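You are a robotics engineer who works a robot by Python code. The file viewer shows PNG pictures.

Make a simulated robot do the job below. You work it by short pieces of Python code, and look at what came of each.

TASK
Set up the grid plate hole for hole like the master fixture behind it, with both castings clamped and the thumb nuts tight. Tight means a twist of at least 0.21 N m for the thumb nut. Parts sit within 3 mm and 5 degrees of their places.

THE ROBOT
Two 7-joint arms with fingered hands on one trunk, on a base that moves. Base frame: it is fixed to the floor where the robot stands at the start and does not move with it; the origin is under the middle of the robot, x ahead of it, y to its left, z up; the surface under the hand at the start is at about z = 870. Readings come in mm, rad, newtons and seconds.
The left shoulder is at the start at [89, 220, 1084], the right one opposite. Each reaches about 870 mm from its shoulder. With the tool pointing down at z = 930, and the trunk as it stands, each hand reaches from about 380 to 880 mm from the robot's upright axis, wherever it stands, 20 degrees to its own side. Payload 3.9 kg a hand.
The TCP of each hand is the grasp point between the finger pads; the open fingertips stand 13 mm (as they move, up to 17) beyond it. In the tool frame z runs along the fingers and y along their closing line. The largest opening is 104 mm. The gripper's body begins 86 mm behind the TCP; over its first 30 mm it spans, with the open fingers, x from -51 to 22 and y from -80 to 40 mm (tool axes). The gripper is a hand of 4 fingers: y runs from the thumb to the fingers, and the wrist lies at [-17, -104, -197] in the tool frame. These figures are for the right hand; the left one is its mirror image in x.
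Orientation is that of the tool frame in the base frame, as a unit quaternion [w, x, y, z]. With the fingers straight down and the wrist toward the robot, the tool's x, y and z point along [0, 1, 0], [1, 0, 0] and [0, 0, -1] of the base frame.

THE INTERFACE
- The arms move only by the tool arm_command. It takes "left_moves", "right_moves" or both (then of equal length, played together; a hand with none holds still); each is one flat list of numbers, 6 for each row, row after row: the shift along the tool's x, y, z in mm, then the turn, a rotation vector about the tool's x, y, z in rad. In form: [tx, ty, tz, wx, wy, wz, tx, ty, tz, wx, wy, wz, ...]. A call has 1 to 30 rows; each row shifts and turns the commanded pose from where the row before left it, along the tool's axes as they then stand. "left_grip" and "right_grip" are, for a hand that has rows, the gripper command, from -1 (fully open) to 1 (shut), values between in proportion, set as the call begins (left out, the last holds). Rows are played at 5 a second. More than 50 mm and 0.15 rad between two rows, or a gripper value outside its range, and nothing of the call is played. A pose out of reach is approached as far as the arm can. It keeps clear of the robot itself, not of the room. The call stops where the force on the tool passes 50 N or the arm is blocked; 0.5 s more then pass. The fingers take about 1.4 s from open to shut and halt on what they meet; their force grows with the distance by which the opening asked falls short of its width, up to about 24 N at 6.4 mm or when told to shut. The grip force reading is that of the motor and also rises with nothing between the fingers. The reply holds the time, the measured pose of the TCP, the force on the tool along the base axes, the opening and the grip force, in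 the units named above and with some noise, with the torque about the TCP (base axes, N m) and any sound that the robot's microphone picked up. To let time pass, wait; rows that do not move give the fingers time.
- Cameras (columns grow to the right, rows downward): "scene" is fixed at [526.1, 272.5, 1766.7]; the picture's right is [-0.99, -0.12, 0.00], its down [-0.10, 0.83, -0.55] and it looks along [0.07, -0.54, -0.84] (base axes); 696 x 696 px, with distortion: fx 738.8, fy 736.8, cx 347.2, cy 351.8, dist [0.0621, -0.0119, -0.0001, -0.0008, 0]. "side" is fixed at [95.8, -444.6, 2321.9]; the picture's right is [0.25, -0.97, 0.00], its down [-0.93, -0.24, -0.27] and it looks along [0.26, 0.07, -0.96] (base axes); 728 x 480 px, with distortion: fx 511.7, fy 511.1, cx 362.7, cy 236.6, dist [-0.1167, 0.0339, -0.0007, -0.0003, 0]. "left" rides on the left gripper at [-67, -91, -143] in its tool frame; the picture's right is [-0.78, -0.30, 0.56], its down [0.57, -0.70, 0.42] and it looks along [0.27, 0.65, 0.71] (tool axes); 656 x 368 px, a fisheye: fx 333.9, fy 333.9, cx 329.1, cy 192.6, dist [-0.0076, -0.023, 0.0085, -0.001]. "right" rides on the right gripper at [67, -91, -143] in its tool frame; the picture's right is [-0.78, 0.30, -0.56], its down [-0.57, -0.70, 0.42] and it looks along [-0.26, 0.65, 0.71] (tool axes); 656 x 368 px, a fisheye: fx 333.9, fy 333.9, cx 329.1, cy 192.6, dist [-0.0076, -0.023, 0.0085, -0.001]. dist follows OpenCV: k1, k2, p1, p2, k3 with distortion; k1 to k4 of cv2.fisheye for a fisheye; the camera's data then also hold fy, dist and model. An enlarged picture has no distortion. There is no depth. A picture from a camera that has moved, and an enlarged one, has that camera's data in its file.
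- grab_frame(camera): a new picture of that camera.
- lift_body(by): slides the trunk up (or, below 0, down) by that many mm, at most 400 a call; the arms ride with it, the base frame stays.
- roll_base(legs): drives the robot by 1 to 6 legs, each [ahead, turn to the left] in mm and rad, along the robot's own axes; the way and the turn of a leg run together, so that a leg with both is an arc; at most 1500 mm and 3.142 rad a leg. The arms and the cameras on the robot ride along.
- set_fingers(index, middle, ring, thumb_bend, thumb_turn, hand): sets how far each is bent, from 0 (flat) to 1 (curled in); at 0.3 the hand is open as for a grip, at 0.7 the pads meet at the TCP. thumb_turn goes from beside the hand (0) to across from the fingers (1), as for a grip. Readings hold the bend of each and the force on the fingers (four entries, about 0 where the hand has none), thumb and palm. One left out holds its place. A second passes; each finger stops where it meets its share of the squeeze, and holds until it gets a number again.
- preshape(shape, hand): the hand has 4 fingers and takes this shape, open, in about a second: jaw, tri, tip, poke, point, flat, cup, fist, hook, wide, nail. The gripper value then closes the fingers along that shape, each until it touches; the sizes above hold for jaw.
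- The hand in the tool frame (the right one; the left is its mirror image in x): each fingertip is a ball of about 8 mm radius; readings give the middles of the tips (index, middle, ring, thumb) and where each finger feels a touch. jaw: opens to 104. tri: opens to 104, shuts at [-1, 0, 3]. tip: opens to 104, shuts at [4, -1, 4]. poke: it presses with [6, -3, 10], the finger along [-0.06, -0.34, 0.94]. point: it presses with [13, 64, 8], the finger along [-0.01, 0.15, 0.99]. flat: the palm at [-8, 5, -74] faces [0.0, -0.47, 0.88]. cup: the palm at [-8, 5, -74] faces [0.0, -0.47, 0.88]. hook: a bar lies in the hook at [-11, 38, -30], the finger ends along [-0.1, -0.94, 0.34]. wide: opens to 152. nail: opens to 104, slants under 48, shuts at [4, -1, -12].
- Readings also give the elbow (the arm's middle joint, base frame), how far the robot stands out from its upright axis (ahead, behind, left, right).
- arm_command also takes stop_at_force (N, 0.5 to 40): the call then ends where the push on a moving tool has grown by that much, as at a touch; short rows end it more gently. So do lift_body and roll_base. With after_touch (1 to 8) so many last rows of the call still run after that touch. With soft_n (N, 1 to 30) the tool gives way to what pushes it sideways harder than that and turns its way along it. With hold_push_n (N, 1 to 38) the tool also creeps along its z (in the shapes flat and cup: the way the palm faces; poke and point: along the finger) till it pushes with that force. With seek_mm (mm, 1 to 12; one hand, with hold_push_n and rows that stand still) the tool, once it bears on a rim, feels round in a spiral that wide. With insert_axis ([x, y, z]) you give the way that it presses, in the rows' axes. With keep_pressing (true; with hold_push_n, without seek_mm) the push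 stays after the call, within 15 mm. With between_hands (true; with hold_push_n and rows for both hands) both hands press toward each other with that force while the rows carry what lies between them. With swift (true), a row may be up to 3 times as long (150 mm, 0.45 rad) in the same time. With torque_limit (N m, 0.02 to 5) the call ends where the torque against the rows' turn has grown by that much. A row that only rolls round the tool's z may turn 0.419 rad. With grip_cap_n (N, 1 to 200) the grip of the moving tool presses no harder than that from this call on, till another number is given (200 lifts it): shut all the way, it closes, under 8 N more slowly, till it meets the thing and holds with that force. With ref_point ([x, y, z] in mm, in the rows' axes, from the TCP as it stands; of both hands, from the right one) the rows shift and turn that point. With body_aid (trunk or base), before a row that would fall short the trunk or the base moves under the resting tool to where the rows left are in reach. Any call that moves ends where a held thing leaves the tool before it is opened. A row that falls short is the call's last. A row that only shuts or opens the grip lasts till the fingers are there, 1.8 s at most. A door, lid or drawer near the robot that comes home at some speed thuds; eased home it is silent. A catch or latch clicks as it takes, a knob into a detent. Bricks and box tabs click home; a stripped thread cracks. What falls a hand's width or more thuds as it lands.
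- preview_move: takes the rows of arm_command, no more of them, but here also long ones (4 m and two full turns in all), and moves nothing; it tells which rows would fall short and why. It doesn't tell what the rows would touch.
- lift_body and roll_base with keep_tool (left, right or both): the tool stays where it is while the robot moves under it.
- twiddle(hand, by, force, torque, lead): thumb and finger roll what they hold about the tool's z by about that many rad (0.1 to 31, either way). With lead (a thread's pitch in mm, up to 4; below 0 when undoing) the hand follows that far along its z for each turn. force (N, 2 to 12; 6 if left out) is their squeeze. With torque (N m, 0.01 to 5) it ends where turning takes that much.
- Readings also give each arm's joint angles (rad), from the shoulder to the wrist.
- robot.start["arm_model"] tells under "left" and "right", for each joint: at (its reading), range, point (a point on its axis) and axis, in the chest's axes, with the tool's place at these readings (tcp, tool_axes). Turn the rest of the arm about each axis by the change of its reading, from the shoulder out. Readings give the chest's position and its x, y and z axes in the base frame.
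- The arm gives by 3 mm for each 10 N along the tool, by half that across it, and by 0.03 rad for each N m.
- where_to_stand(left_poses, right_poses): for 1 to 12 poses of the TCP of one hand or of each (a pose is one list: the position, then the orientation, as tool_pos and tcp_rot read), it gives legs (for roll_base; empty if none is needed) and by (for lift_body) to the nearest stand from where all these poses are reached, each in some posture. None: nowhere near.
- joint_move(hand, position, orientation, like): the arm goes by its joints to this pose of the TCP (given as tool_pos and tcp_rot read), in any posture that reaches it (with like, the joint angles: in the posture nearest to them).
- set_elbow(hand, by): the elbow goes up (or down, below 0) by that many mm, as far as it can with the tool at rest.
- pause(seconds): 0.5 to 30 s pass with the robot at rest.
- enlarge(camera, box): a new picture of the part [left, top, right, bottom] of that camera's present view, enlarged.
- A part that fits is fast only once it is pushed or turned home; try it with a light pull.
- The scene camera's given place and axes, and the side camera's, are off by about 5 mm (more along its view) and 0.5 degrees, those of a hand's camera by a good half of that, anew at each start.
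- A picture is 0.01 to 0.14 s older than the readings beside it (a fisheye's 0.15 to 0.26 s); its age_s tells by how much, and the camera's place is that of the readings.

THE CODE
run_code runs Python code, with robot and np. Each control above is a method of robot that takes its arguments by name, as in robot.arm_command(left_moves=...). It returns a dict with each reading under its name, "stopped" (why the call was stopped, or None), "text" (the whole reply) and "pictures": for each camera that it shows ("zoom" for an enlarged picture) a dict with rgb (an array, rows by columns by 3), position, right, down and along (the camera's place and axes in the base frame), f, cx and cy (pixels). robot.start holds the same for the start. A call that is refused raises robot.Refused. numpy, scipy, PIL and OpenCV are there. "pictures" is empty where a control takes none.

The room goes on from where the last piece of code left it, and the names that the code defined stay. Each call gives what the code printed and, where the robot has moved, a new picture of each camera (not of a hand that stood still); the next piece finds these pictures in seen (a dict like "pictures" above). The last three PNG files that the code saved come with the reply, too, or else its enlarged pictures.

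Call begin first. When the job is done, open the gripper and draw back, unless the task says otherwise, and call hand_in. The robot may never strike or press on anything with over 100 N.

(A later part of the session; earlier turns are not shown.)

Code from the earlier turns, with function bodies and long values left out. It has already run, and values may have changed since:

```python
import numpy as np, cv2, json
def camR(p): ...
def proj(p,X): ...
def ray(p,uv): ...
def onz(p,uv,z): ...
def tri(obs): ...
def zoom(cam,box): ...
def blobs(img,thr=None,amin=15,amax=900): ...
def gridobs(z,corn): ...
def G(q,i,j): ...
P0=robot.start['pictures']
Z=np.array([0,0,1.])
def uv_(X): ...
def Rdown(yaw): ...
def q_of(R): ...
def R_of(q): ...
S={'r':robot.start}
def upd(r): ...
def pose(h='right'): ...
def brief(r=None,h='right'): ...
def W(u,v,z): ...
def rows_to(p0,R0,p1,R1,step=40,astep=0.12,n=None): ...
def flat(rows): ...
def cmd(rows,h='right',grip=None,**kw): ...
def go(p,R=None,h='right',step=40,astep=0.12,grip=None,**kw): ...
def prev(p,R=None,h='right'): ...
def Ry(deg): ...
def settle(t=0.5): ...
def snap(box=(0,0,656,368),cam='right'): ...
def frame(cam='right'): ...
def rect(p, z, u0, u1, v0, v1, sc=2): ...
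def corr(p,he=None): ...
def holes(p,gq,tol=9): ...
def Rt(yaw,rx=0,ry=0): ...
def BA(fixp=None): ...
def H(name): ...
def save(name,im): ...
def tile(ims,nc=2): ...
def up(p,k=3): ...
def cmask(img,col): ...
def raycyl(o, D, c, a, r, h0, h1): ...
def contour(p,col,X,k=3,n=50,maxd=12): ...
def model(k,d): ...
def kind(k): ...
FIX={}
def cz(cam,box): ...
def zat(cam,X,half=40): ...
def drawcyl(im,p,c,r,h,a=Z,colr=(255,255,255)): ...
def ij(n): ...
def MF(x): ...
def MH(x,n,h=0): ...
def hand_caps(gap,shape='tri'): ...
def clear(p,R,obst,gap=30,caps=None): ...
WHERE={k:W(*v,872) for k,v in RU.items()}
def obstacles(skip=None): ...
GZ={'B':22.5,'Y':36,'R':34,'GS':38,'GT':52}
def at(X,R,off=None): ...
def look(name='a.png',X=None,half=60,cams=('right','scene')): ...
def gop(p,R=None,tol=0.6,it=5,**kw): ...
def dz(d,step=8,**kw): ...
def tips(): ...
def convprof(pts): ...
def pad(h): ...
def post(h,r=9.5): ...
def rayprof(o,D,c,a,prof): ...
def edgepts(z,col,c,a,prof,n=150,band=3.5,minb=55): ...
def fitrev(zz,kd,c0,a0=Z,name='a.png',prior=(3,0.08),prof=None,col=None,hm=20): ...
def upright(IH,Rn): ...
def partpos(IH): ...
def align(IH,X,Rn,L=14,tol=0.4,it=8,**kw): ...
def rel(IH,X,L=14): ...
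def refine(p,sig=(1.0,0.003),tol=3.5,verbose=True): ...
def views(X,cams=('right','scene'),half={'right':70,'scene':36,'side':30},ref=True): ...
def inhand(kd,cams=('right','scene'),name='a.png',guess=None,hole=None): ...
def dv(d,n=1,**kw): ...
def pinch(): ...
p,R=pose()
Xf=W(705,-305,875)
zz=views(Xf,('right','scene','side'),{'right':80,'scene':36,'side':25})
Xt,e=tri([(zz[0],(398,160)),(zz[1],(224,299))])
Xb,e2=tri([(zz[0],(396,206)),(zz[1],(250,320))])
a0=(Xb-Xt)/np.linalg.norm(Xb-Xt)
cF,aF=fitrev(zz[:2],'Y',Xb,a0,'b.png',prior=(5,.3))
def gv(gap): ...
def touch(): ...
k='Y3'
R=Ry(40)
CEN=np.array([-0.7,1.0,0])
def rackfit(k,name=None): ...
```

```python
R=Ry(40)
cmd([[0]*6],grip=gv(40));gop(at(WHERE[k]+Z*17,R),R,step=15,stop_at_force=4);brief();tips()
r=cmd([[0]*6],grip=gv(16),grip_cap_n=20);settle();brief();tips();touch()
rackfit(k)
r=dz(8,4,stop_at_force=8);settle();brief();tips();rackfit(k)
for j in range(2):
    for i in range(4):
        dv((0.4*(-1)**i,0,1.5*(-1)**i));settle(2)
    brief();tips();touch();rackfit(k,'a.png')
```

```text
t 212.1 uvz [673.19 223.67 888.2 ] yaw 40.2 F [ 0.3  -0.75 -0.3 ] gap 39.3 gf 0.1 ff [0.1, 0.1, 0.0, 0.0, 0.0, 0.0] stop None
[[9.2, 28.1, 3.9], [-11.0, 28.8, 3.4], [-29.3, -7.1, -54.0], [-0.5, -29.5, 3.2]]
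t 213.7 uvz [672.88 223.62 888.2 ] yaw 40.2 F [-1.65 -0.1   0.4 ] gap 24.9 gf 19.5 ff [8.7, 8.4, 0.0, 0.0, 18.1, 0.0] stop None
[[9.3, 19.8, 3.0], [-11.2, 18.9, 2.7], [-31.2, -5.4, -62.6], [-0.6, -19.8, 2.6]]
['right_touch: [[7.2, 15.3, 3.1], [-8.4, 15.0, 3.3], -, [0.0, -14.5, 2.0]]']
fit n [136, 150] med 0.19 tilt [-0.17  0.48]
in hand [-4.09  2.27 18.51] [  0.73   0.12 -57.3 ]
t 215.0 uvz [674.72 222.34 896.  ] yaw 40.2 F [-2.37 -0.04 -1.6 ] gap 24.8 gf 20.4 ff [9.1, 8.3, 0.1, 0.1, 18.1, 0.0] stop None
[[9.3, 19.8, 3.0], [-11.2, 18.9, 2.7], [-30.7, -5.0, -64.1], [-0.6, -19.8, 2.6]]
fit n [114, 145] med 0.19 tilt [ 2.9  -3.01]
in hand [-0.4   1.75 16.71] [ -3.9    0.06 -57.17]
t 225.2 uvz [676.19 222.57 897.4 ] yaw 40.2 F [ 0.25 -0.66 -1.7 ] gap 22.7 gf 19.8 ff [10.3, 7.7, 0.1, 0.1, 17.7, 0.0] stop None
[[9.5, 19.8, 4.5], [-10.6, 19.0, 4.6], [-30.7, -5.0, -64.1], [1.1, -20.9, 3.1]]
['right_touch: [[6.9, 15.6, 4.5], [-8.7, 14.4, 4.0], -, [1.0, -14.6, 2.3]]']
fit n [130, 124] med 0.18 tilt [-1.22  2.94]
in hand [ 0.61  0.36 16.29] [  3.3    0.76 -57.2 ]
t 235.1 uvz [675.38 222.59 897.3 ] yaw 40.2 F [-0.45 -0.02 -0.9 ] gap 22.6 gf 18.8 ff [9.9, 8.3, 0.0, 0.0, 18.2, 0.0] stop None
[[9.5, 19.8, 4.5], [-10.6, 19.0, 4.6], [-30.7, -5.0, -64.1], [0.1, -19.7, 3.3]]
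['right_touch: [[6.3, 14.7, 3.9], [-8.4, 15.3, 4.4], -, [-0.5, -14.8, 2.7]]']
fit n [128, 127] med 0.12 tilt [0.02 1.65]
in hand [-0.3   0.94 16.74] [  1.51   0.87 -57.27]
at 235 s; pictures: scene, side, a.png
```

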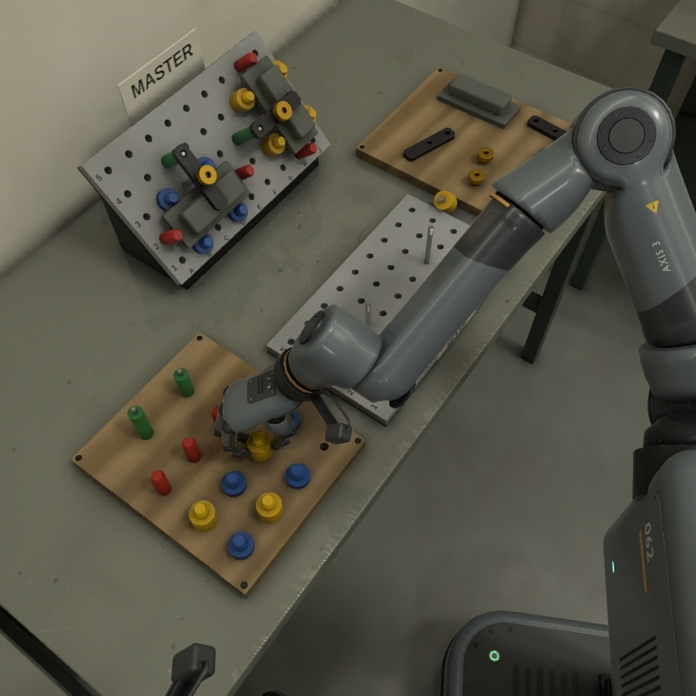

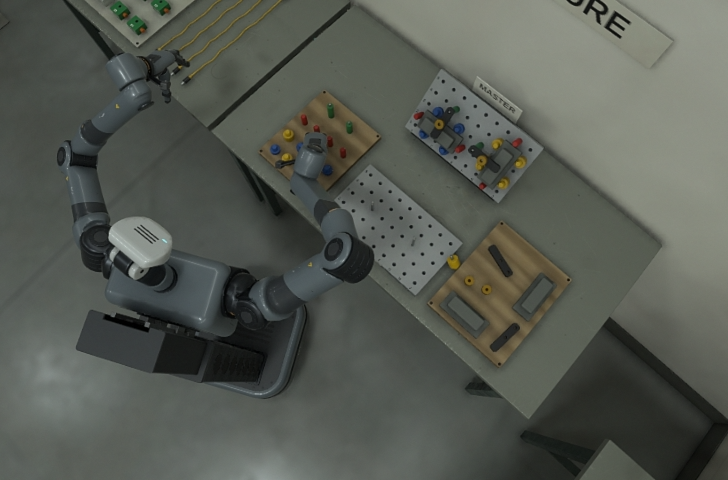

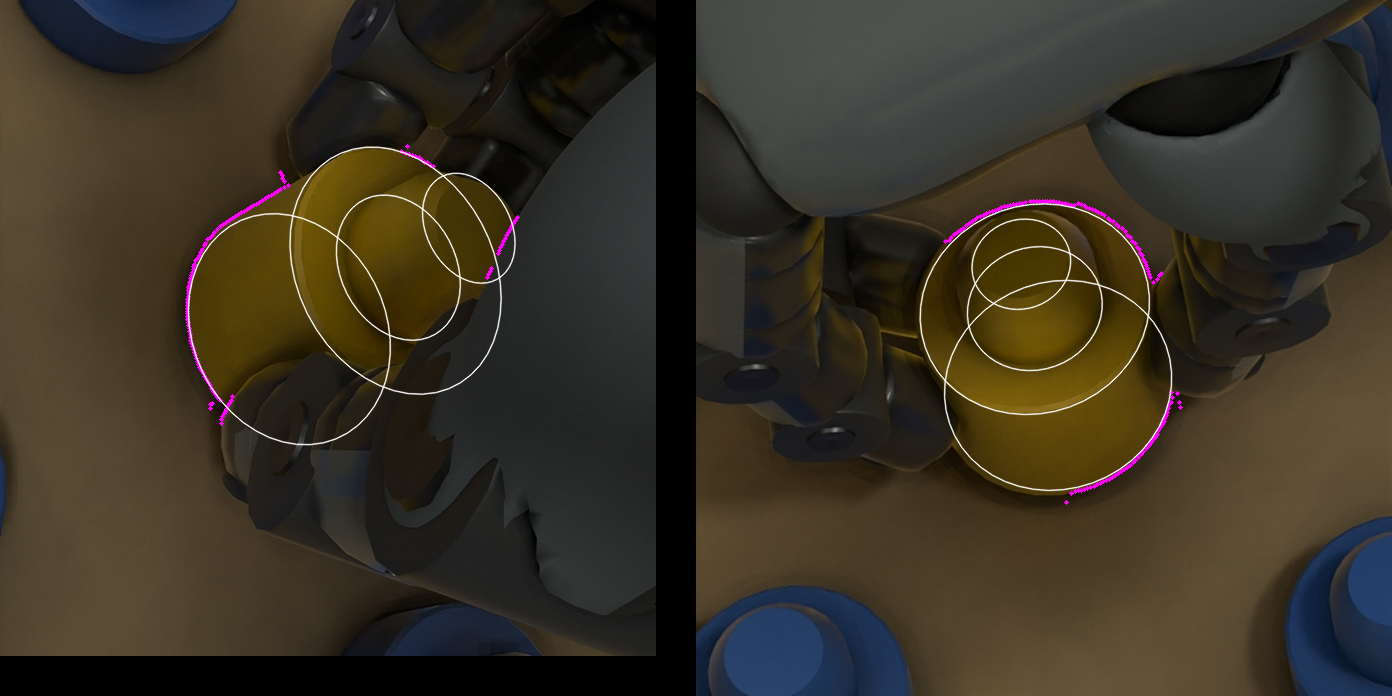

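```python
GZ['Y']=17;CEN=np.array([-0.5,0.9,0])
def carry(X,R,h=1010):
    p,R0=pose();r=go(p*[1,1,0]+Z*h,step=25)
    r=go(X*[1,1,0]+Z*h,R,step=30,astep=0.1);return r
R=Ry(65);print(prev(at(H('G4')+Z*17,R),R))
r=dz(15,5,stop_at_force=10);brief()
carry(at(H('G4'),R),R);WHERE.pop('Y3')
go(at(H('G4')+Z*50,R),R,step=20);settle();brief();tips();print(S['r']['right_joint angles'])
IH=inhand('Y',hole=H('G4'));rel(IH,H('G4'))
```

```text
every row is in reach
right fingertips at the last pose, as now bent (base frame): [[552.0, -480.0, 882.0], [563.0, -497.0, 882.0], [555.0, -526.0, 950.0], [525.0, -511.0, 883.0]]
t 236.1 uvz [674.27 223.58 911.6 ] yaw 40.2 F [ 0.13  0.18 -2.6 ] gap 22.6 gf 19.5 ff [9.9, 8.8, 0.0, 0.0, 17.9, 0.0] stop None
t 242.7 uvz [ 713.4  -181.67  918.3 ] yaw 65.1 F [ 0.5   0.96 -2.4 ] gap 22.9 gf 20.1 ff [10.6, 8.3, 0.0, 0.1, 17.5, 0.1] stop None
[[9.5, 19.8, 4.5], [-10.6, 19.0, 4.6], [-30.7, -5.0, -64.1], [2.1, -20.3, 2.7]]
[-0.487, 1.272, 0.827, 1.719, 1.847, -1.491, -0.771]
refine 34 mean err [ 1.25 -1.07] dx [-0.98  0.03 -1.31] [-3.38 -0.75 -0.6 ] res 0.63
fit n [113, 125] med 0.22 tilt [0.85 0.91]
in hand [-1.81  1.5  18.31] [ -0.08   1.02 -57.29]
base [-0.19 -2.38 30.17] tip [-0.4  -2.61 16.17] tilt [0.85 0.91]
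at 243 s; pictures: scene, right, side, a.png
```

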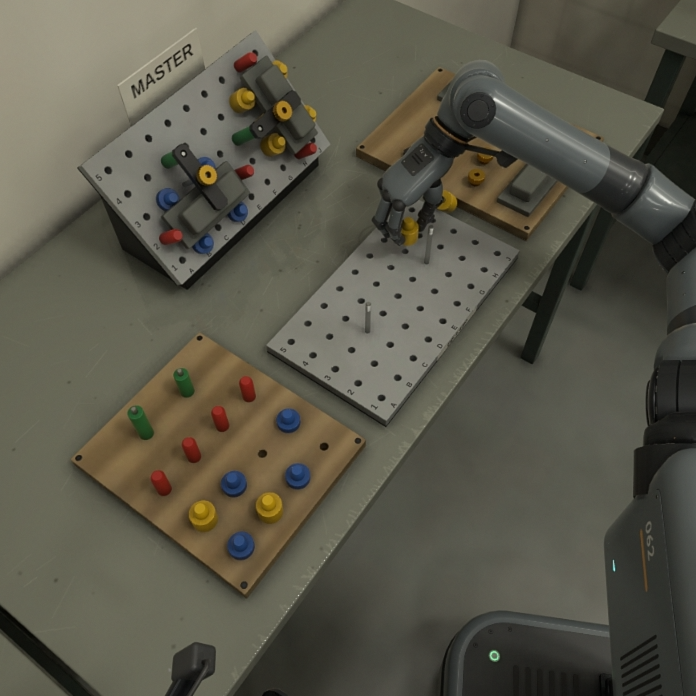

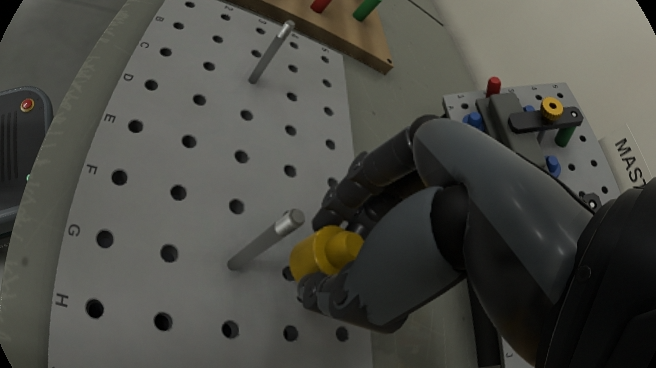

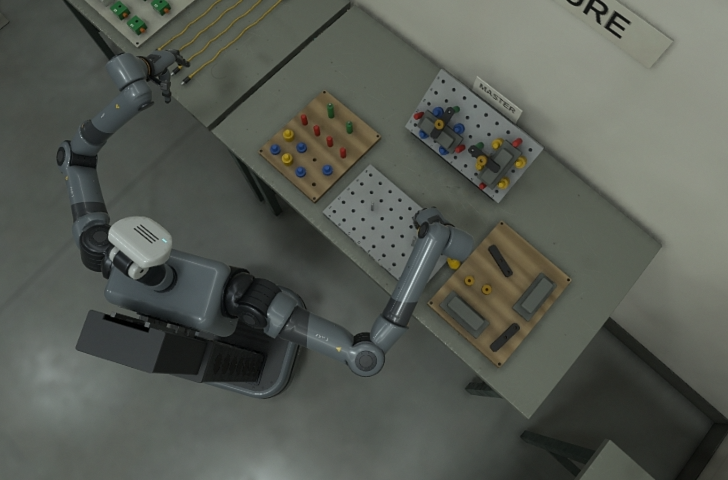

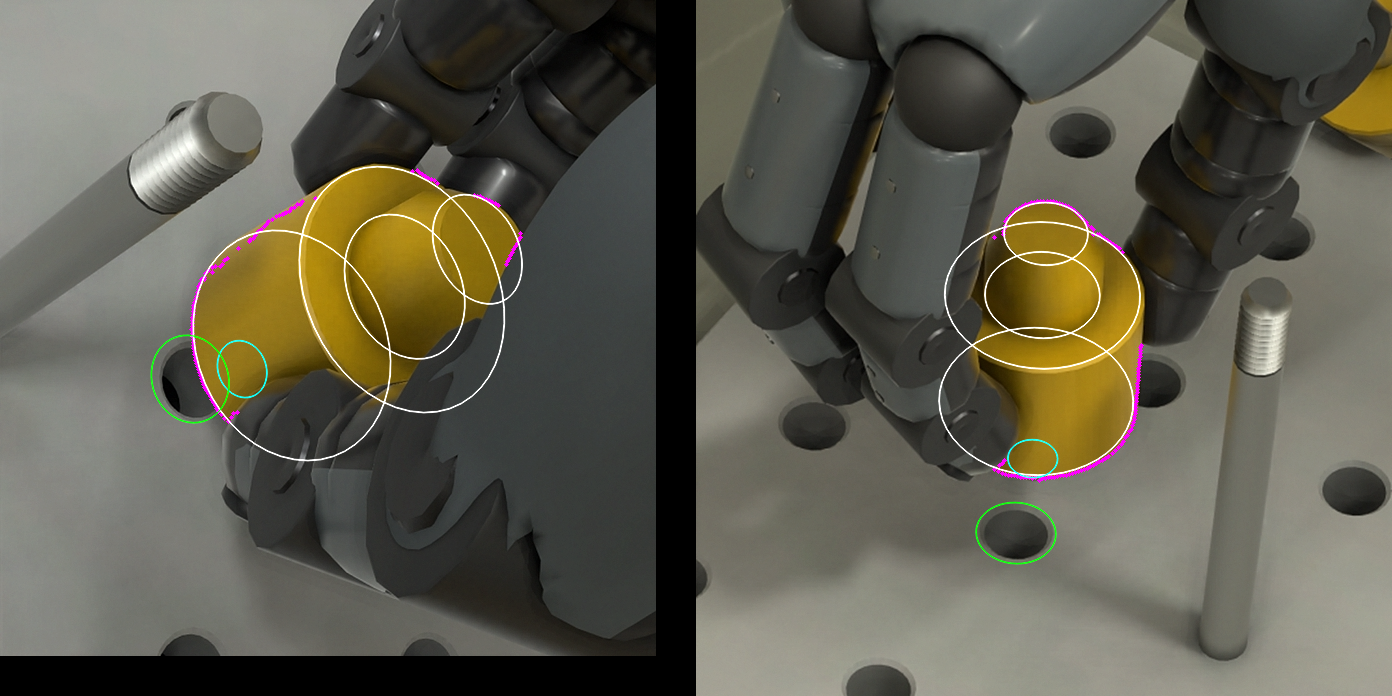

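```python
def nudge(IH,X,L=14,tol=0.5,it=6,ztol=1.5):
    tipo=IH[0]-L*IH[1]
    for k in range(it):
        p0,R0=pose();e=X-L*Z-(p0+R0@tipo)
        if np.linalg.norm(e[:2])<tol and abs(e[2])<ztol:break
        g=0.55 if np.linalg.norm(e)<3 else 0.9
        n=max(1,int(np.linalg.norm(e)/6));cmd([list(R0.T@e*g/n)+[0,0,0]]*n+[[0]*6])
nudge(IH,H('G4')+Z*19);rel(IH,H('G4'))
r=dz(-22,3,stop_at_force=6);brief();rel(IH,H('G4'));touch()
zz=look(X=H('G4')+15*Z,half=45)
```

```text
base [ 0.46  0.59 19.47] tip [0.26 0.37 5.47] tilt [0.85 0.91]
t 247.4 uvz [ 713.02 -178.46  888.5 ] yaw 65.2 F [ 0.59 -0.25 -1.  ] gap 22.6 gf 20.6 ff [9.4, 8.8, 0.1, 0.0, 17.3, 0.1] stop stopped in row 8 (right hand): the force on the tool changed by as much as was asked; the commanded pose now lies on the row's line, as far along as the tool got
base [-0.46  0.83  0.38] tip [ -0.59   0.61 -13.61] tilt [0.5 0.9]
['right_touch: [[7.2, 15.8, 4.3], [-9.0, 14.9, 4.6], -, [-0.4, -14.5, 3.2]]']
at 247 s; pictures: scene, right, side, a.png
```

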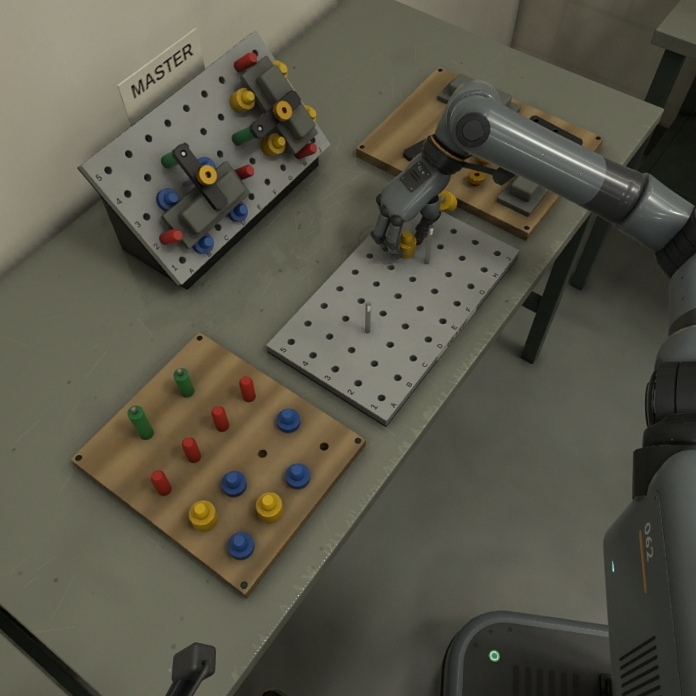

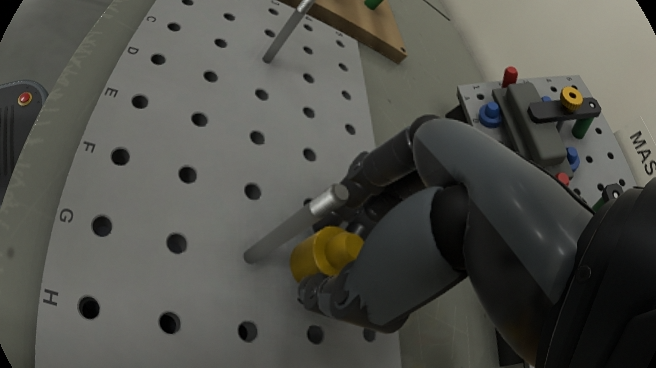

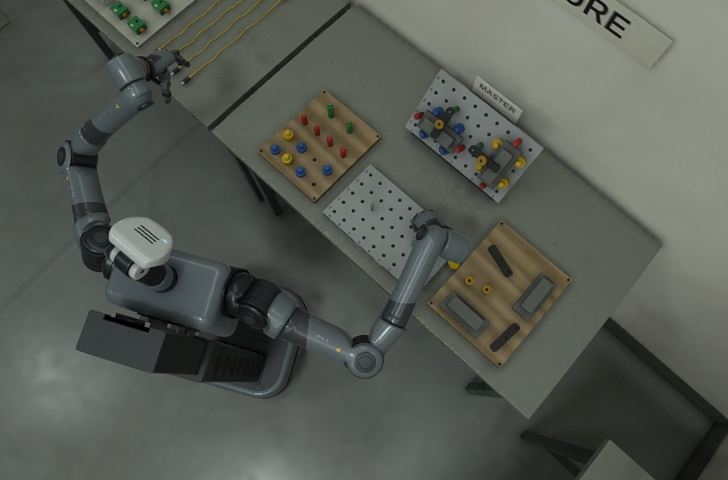

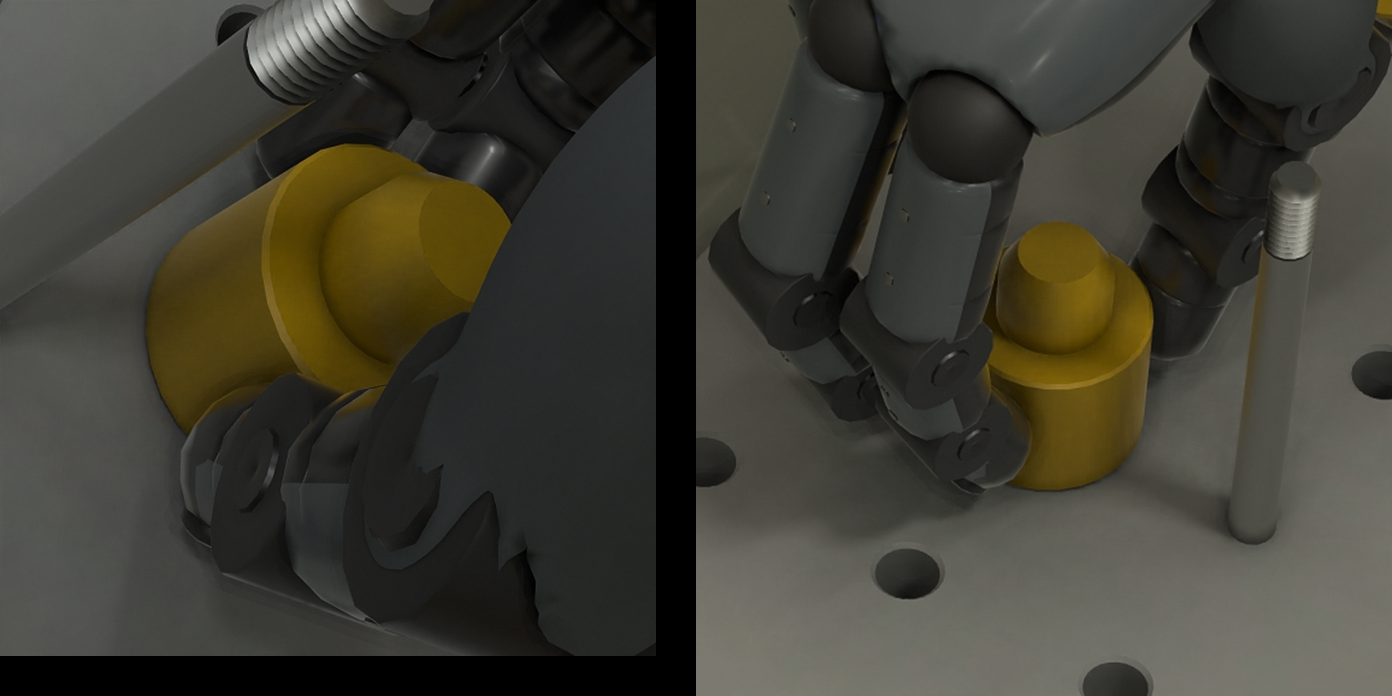

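```python
def release(gap,up=110):
    cmd([[0]*6],grip=gv(gap));r=dz(30,6,stop_at_force=5)
    if r['stopped']:print(r['stopped']);return
    dz(up-30,25)
release(40);WHERE['Y3']=H('G4')
BD=[]
for (u,v,z,y) in [(690,-330,1010,20),(720,-470,1010,10),(800,-480,1010,10),(780,-600,1010,10),(660,-590,1010,10)]:
    R=Ry(y);t=prev(W(u,v,z),R)
    if 'every row' not in t: print(t);continue
    r=go(W(u,v,z),R);settle(0.8);brief()
    f=corr(frame());BD.append(f)
save('a.png',tile([f['rgb'] for f in BD]))
```

```text
t 254.3 uvz [ 688.   -328.68 1009.5 ] yaw 19.9 F [-0.82  0.46  0.3 ] gap 39.9 gf 0.1 ff [0.0, 0.0, 0.0, 0.1, 0.0, 0.0] stop None
t 256.3 uvz [ 721.42 -471.18 1010.7 ] yaw 10.1 F [-0.99  0.14  0.4 ] gap 39.9 gf 0.2 ff [0.0, 0.0, 0.0, 0.0, 0.0, 0.0] stop None
right hand would fall short: row 2 (row 2: the arm is stretched; short by 36.0 mm and 0.0 rad; no clear posture reaches the last pose from here; it does with the tool turned by [-0.471, -0.227, 0.0] rad about the base axes; with body_aid the robot looks for a place from which the rows are in reach)
right fingertips at the last pose, as now bent (base frame): [[502.0, -805.0, 1008.0], [496.0, -824.0, 1008.0], [456.0, -831.0, 1065.0], [445.0, -796.0, 1008.0]]
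right hand would fall short: row 1, 2, 3 (row 1: the arm is stretched; short by 19.0 mm and 0.0 rad; no clear posture reaches the last pose from here; with body_aid the robot looks for a place from which the rows are in reach)
right fingertips at the last pose, as now bent (base frame): [[427.0, -901.0, 1007.0], [421.0, -920.0, 1007.0], [381.0, -927.0, 1065.0], [370.0, -891.0, 1008.0]]
right hand would fall short: row 2, 3 (row 2: the arm is stretched; short by 28.0 mm and 0.0 rad; no clear posture reaches the last pose from here; it does with the tool turned by [-0.471, -0.227, 0.0] rad about the base axes; with body_aid the robot looks for a place from which the rows are in reach)
right fingertips at the last pose, as now bent (base frame): [[327.0, -835.0, 1007.0], [320.0, -854.0, 1007.0], [281.0, -861.0, 1064.0], [270.0, -825.0, 1008.0]]
at 256 s; pictures: scene, right, side, a.png
```

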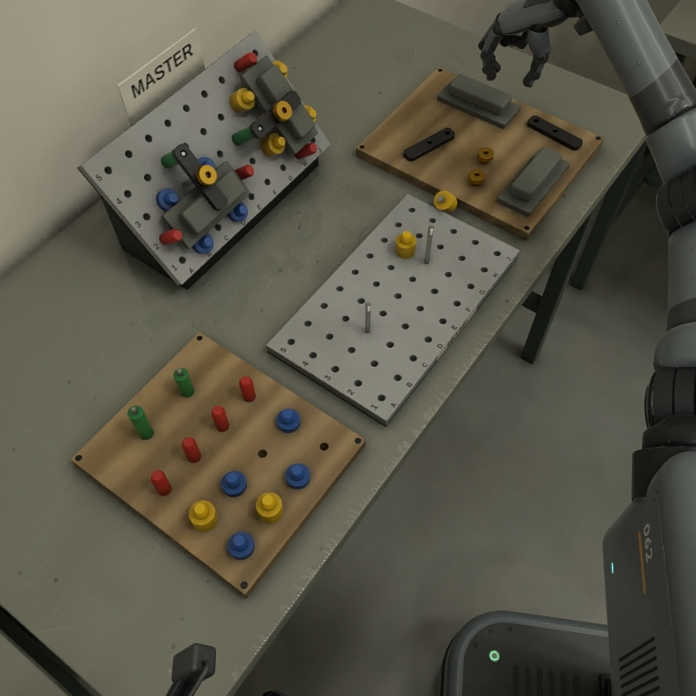

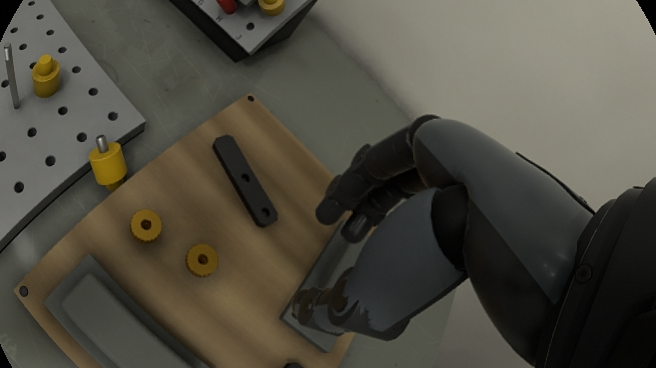

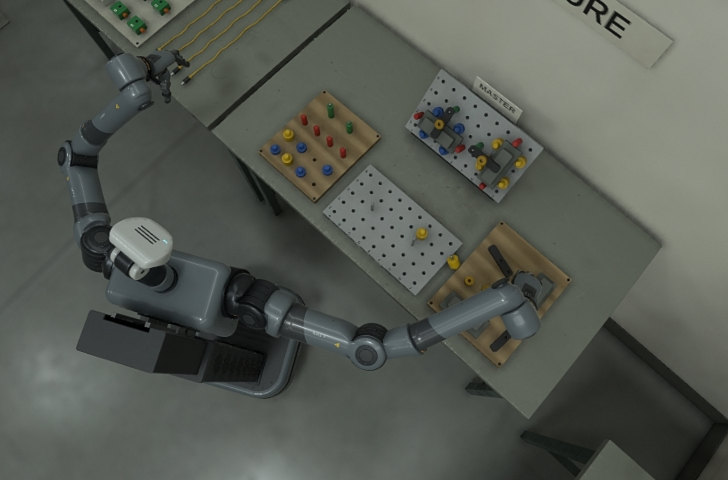

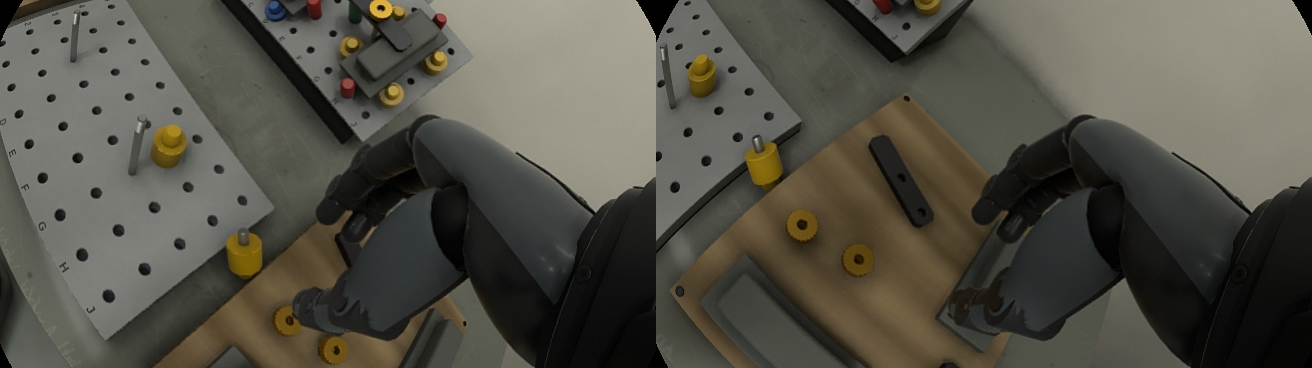

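```python
def gridim(p,z,u0,u1,v0,v1,sc=3,st=20):
    im=np.clip(rect(p,z,u0,u1,v0,v1,sc)*1.3,0,255).astype(np.uint8)
    for u in range(-(-u0//st)*st,u1,st):
        y=int((u1-u)*sc);cv2.line(im,(0,y),(12,y),(0,255,255),1);cv2.putText(im,str(u),(14,y+4),0,.4,(0,255,255))
        for v in range(-(-v0//st)*st,v1,st): cv2.circle(im,(int((v1-v)*sc),y),1,(0,255,255),-1)
    for v in range(-(-v0//st)*st,v1,st):
        x=int((v1-v)*sc);cv2.line(im,(x,0),(x,12),(0,255,255),1);cv2.putText(im,str(v),(x-18,24),0,.4,(0,255,255))
    return im
X,e=tri([(BD[0],(464,324)),(corr(P0['scene'],FIX['scene']),(440,70))]);print(uv_(X),e)
X,e=tri([(BD[1],(250,98)),(corr(P0['scene'],FIX['scene']),(362,146.5))]);print(uv_(X),e)
X,e=tri([(BD[1],(23,291)),(corr(P0['scene'],FIX['scene']),(527,227))]);print(uv_(X),e)
zb=cz('scene',[350,30,610,290])
save('a.png',gridim(zb,870,560,930,-640,-250))
```

```text
[ 909.84 -589.4   867.4 ] [np.float64(0.17225329775020096), np.float64(0.1722532977500981)]
[ 907.72 -332.36  869.84] [np.float64(0.9096166725209287), np.float64(0.9096166725210657)]
[ 583.58 -332.97  871.26] [np.float64(0.39187964651622287), np.float64(0.3918796465161058)]
at 256 s; pictures: a.png
```

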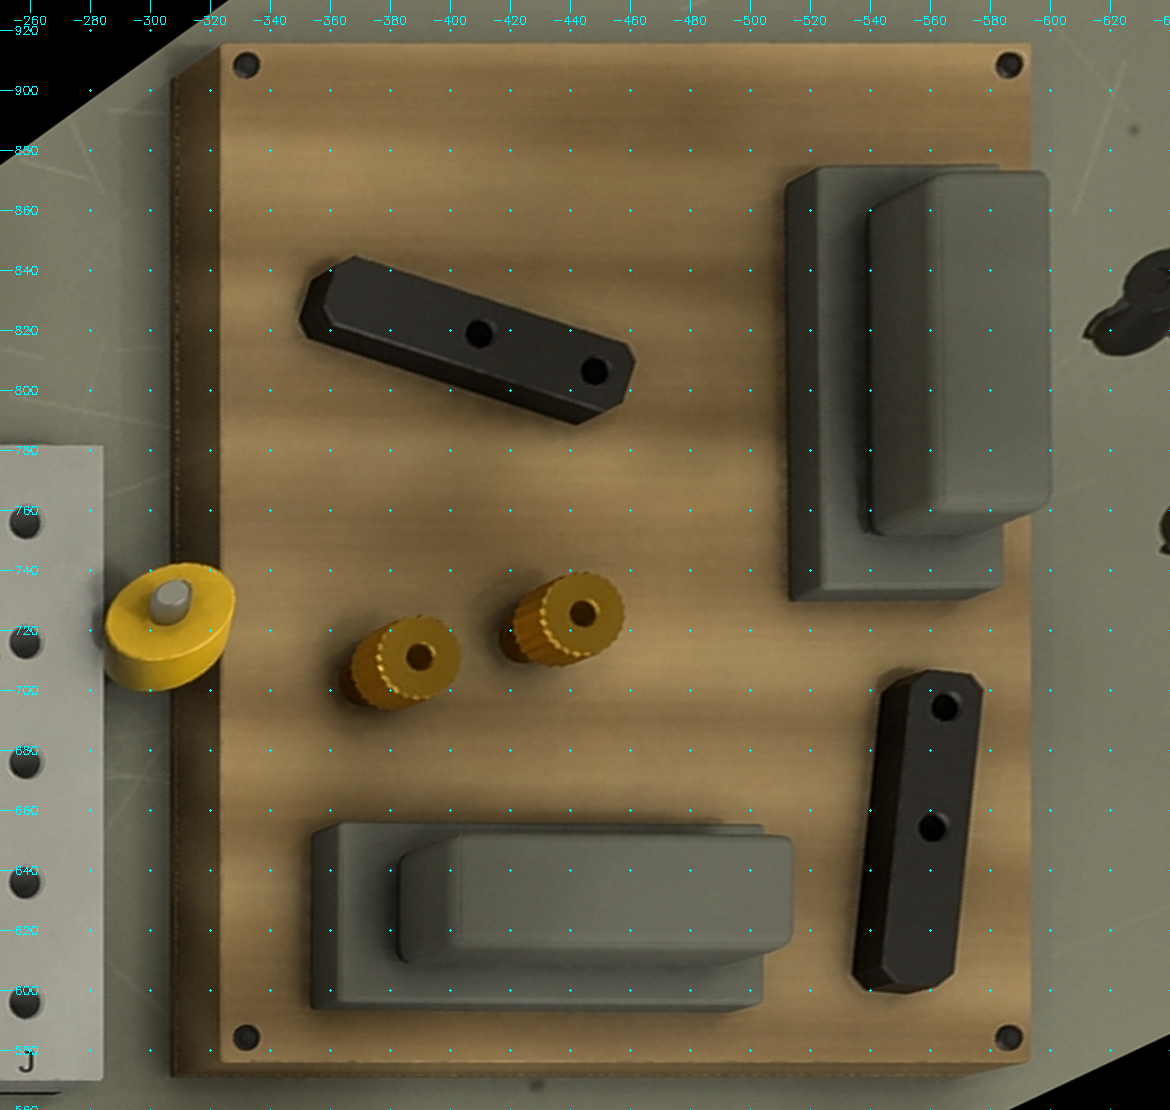

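```python
BOX=[('plate',(570,782),(-284.5,87),869.8),('board',(576,916),(-594,-323.5),870.3),('table',(520,1100),(-700,600),850),('rack',(576,873),(126,376),870.5),('cast1',(593,656),(-495,-353),882),('cast1t',(607,643),(-478,-368),905)]
def clearb(p,R,gap=30,caps=None,boxes=None):
    out={}
    cs=list(caps or hand_caps(gap))+[((67,-91,-143),(67,-91,-143),25),((-10,-50,-120),(-17,-104,-197),48)]
    for ci,(a,b,r) in enumerate(cs):
        pts=uv_(p+(np.linspace(0,1,9)[:,None]*(np.array(b)-a)+a)@R.T)
        for nm,ur,vr,zt in (boxes or BOX):
            q=np.c_[np.maximum(ur[0]-pts[:,0],pts[:,0]-ur[1]),np.maximum(vr[0]-pts[:,1],pts[:,1]-vr[1]),pts[:,2]-zt]
            d=(np.linalg.norm(np.maximum(q,0),axis=1)+np.minimum(q.max(1),0)).min()-r
            if nm not in out or d<out[nm][0]:out[nm]=(round(float(d),1),ci)
    return {k:v for k,v in out.items() if v[0]<25}
BALL=np.array([-0.5,0.9,3.7])
yF=np.cross(Z,aF);yF/=np.linalg.norm(yF);print(uv_(yF))
yawF=np.degrees(np.arctan2(uv_(yF)[1],uv_(yF)[0]))
for th in(-35,-25,-15,0,15,25):
    R=Rt(yawF,0,th);p=cF+11*aF-R@BALL
    print(th,uv_(R[:,2]),'axis in tool',R.T@aF,clearb(p,R,42),clearb(p,R,26))
```

```text
[ 0.99 -0.16  0.  ]
-35 [-0.09 -0.57 -0.82] axis in tool [-0.06  0.    1.  ] {'plate': (1.3, 3), 'board': (5.6, 6), 'table': (10.6, 3)} {'plate': (0.4, 3), 'board': (6.5, 6), 'table': (10.6, 3)}
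-25 [-0.07 -0.42 -0.91] axis in tool [-0.24  0.    0.97] {'plate': (2.3, 3), 'board': (3.8, 6), 'table': (12.0, 3)} {'plate': (1.2, 3), 'board': (4.7, 6), 'table': (12.0, 3)}
-15 [-0.04 -0.26 -0.97] axis in tool [-0.4   0.    0.92] {'plate': (2.5, 3), 'board': (2.2, 6), 'table': (13.7, 3)} {'plate': (1.3, 3), 'board': (3.1, 6), 'table': (13.7, 3)}
0 [ 0.  0. -1.] axis in tool [-0.62  0.    0.78] {'plate': (3.0, 3), 'board': (0.3, 6), 'table': (16.2, 3)} {'plate': (1.9, 3), 'board': (1.4, 6), 'table': (16.2, 3)}
15 [ 0.04  0.26 -0.97] axis in tool [-0.81  0.    0.59] {'plate': (4.0, 0), 'board': (-0.5, 6), 'table': (13.5, 6)} {'plate': (3.6, 3), 'board': (0.5, 6), 'table': (13.5, 6)}
25 [ 0.07  0.42 -0.91] axis in tool [-0.9   0.    0.44] {'plate': (4.1, 0), 'board': (-1.3, 6), 'table': (11.8, 6)} {'plate': (5.1, 3), 'board': (-0.4, 6), 'table': (11.8, 6)}
at 256 s; pictures: none, as the robot has not moved
```

```python
R=Rt(yawF,0,12);pg=cF+11*aF-R@BALL+W(0,1.0,0.8)
go(W(715,-320,1000),Ry(0));cmd([[0]*6],grip=gv(44))
print(prev(pg,R))
gop(pg-45*R[:,2],R)
zz=views(cF+10*aF);cF,aF=fitrev(zz,'Y',cF,aF,None);print(uv_(cF),uv_(aF))
gop(pg,R,step=8,stop_at_force=4);brief();print(uv_(pose()[0]-pg))
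zz=look(X=cF+10*aF,half=50)
```

```text
every row is in reach
right fingertips at the last pose, as now bent (base frame): [[517.0, -619.0, 878.0], [505.0, -634.0, 874.0], [458.0, -636.0, 927.0], [464.0, -589.0, 877.0]]
refine 19 mean err [ 0.34 -0.19] dx [-0.4   0.35  0.36] [-0.06  0.99 -0.67] res 0.33
fit n [129, 106] med 0.08 tilt [ -5.75 -35.46]
[ 719.64 -293.5   884.51] [-0.1  -0.62 -0.78]
t 270.3 uvz [ 718.1 -299.5  880.4] yaw -9.0 F [-0.14  0.04 -0.4 ] gap 42.7 gf 0.1 ff [0.0, 0.0, 0.0, 0.0, 0.0, 0.1] stop None
[0.23 0.33 0.33]
at 270 s; pictures: scene, right, side, a.png
```

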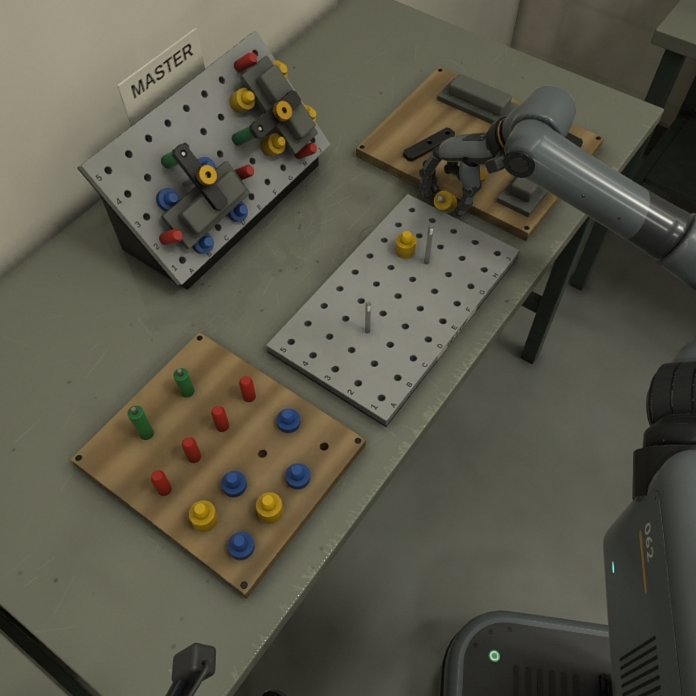

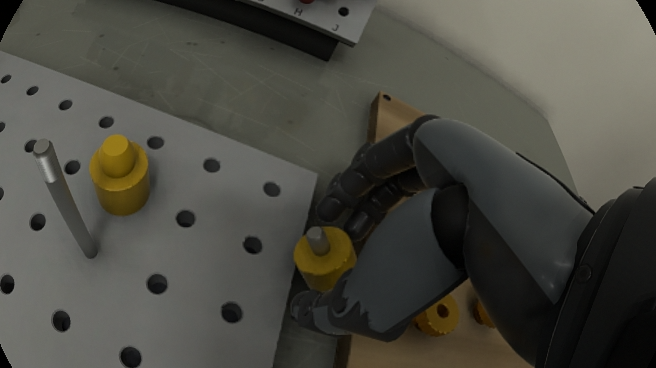

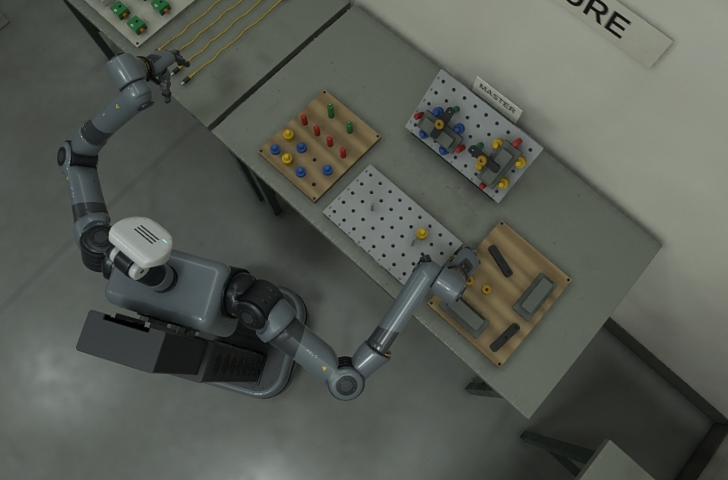

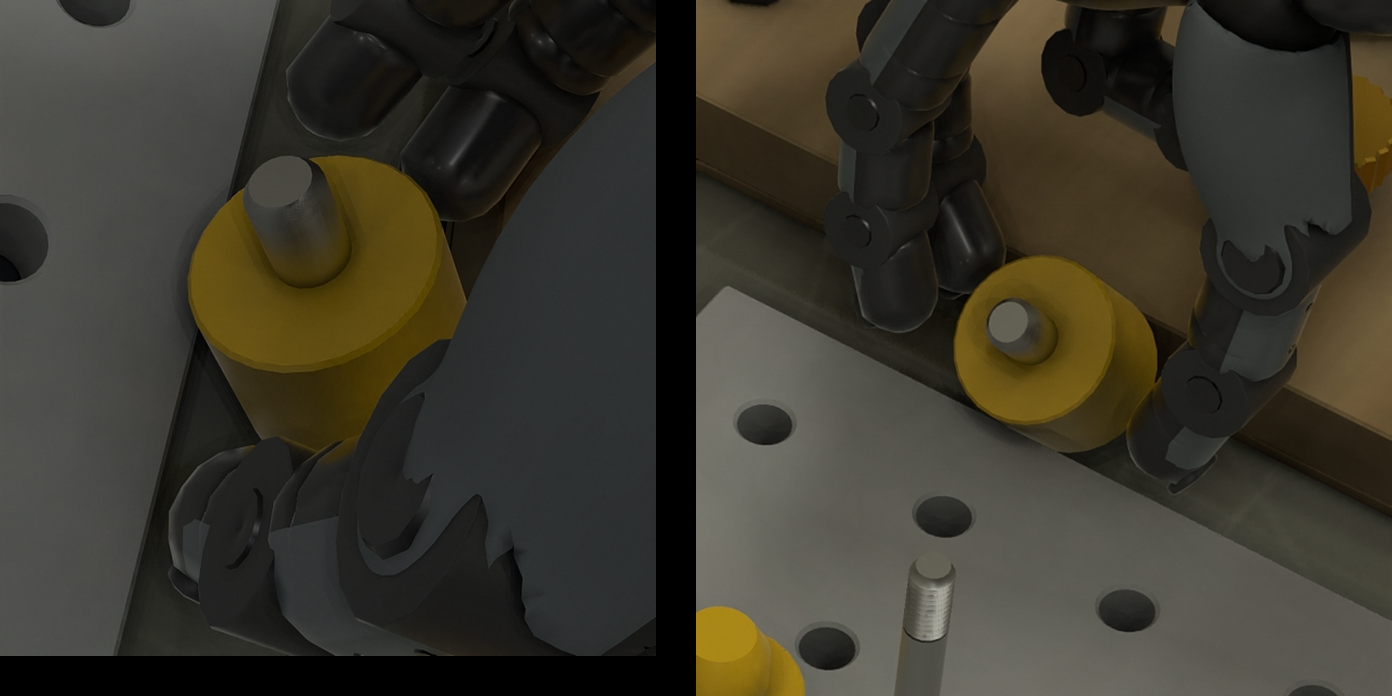

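```python
dv((0,-0.6,-0.8))
r=cmd([[0]*6],grip=gv(18),grip_cap_n=16);settle();brief();tips();touch()
p,R=pose();g=(R.T@(cF-p),R.T@aF)
r=dz(12,4,stop_at_force=8);settle();brief();tips();touch()
IH=inhand('Y',guess=g);print(g[0],g[1]*57.3)
```

```text
t 272.5 uvz [ 717.8  -299.78  880.2 ] yaw -9.0 F [0.39 0.33 0.2 ] gap 26.0 gf 15.8 ff [7.8, 6.8, 0.0, 0.0, 14.2, 0.1] stop None
[[9.0, 21.9, 3.4], [-10.1, 20.3, 2.2], [-29.2, -6.8, -62.3], [-0.3, -19.4, 2.9]]
['right_touch: [[8.3, 16.9, 2.2], [-10.2, 15.8, 4.3], -, [0.3, -15.5, 3.3]]']
t 274.1 uvz [ 718.3  -301.33  891.5 ] yaw -9.0 F [ 0.2  -0.57 -1.  ] gap 25.9 gf 16.0 ff [7.7, 6.3, 0.0, 0.0, 13.9, 0.1] stop None
[[9.0, 21.9, 3.4], [-11.1, 21.2, 4.2], [-29.8, -6.3, -63.7], [-0.3, -19.4, 2.9]]
['right_touch: [[8.5, 16.9, 2.9], [-9.3, 16.0, 5.7], -, [-0.4, -14.6, 3.1]]']
refine 18 mean err [0.65 1.5 ] dx [0.61 1.03 0.5 ] [ 0.11 -0.22  0.28] res 1.20
fit n [52, 58] med 0.06 tilt [ -6.42 -35.93]
in hand [ 8.04  2.49 -2.09] [-45.02  -0.83  35.44]
[ 7.26  0.85 -2.84] [-44.56  -0.24  36.02]
at 274 s; pictures: scene, right, side, a.png
```

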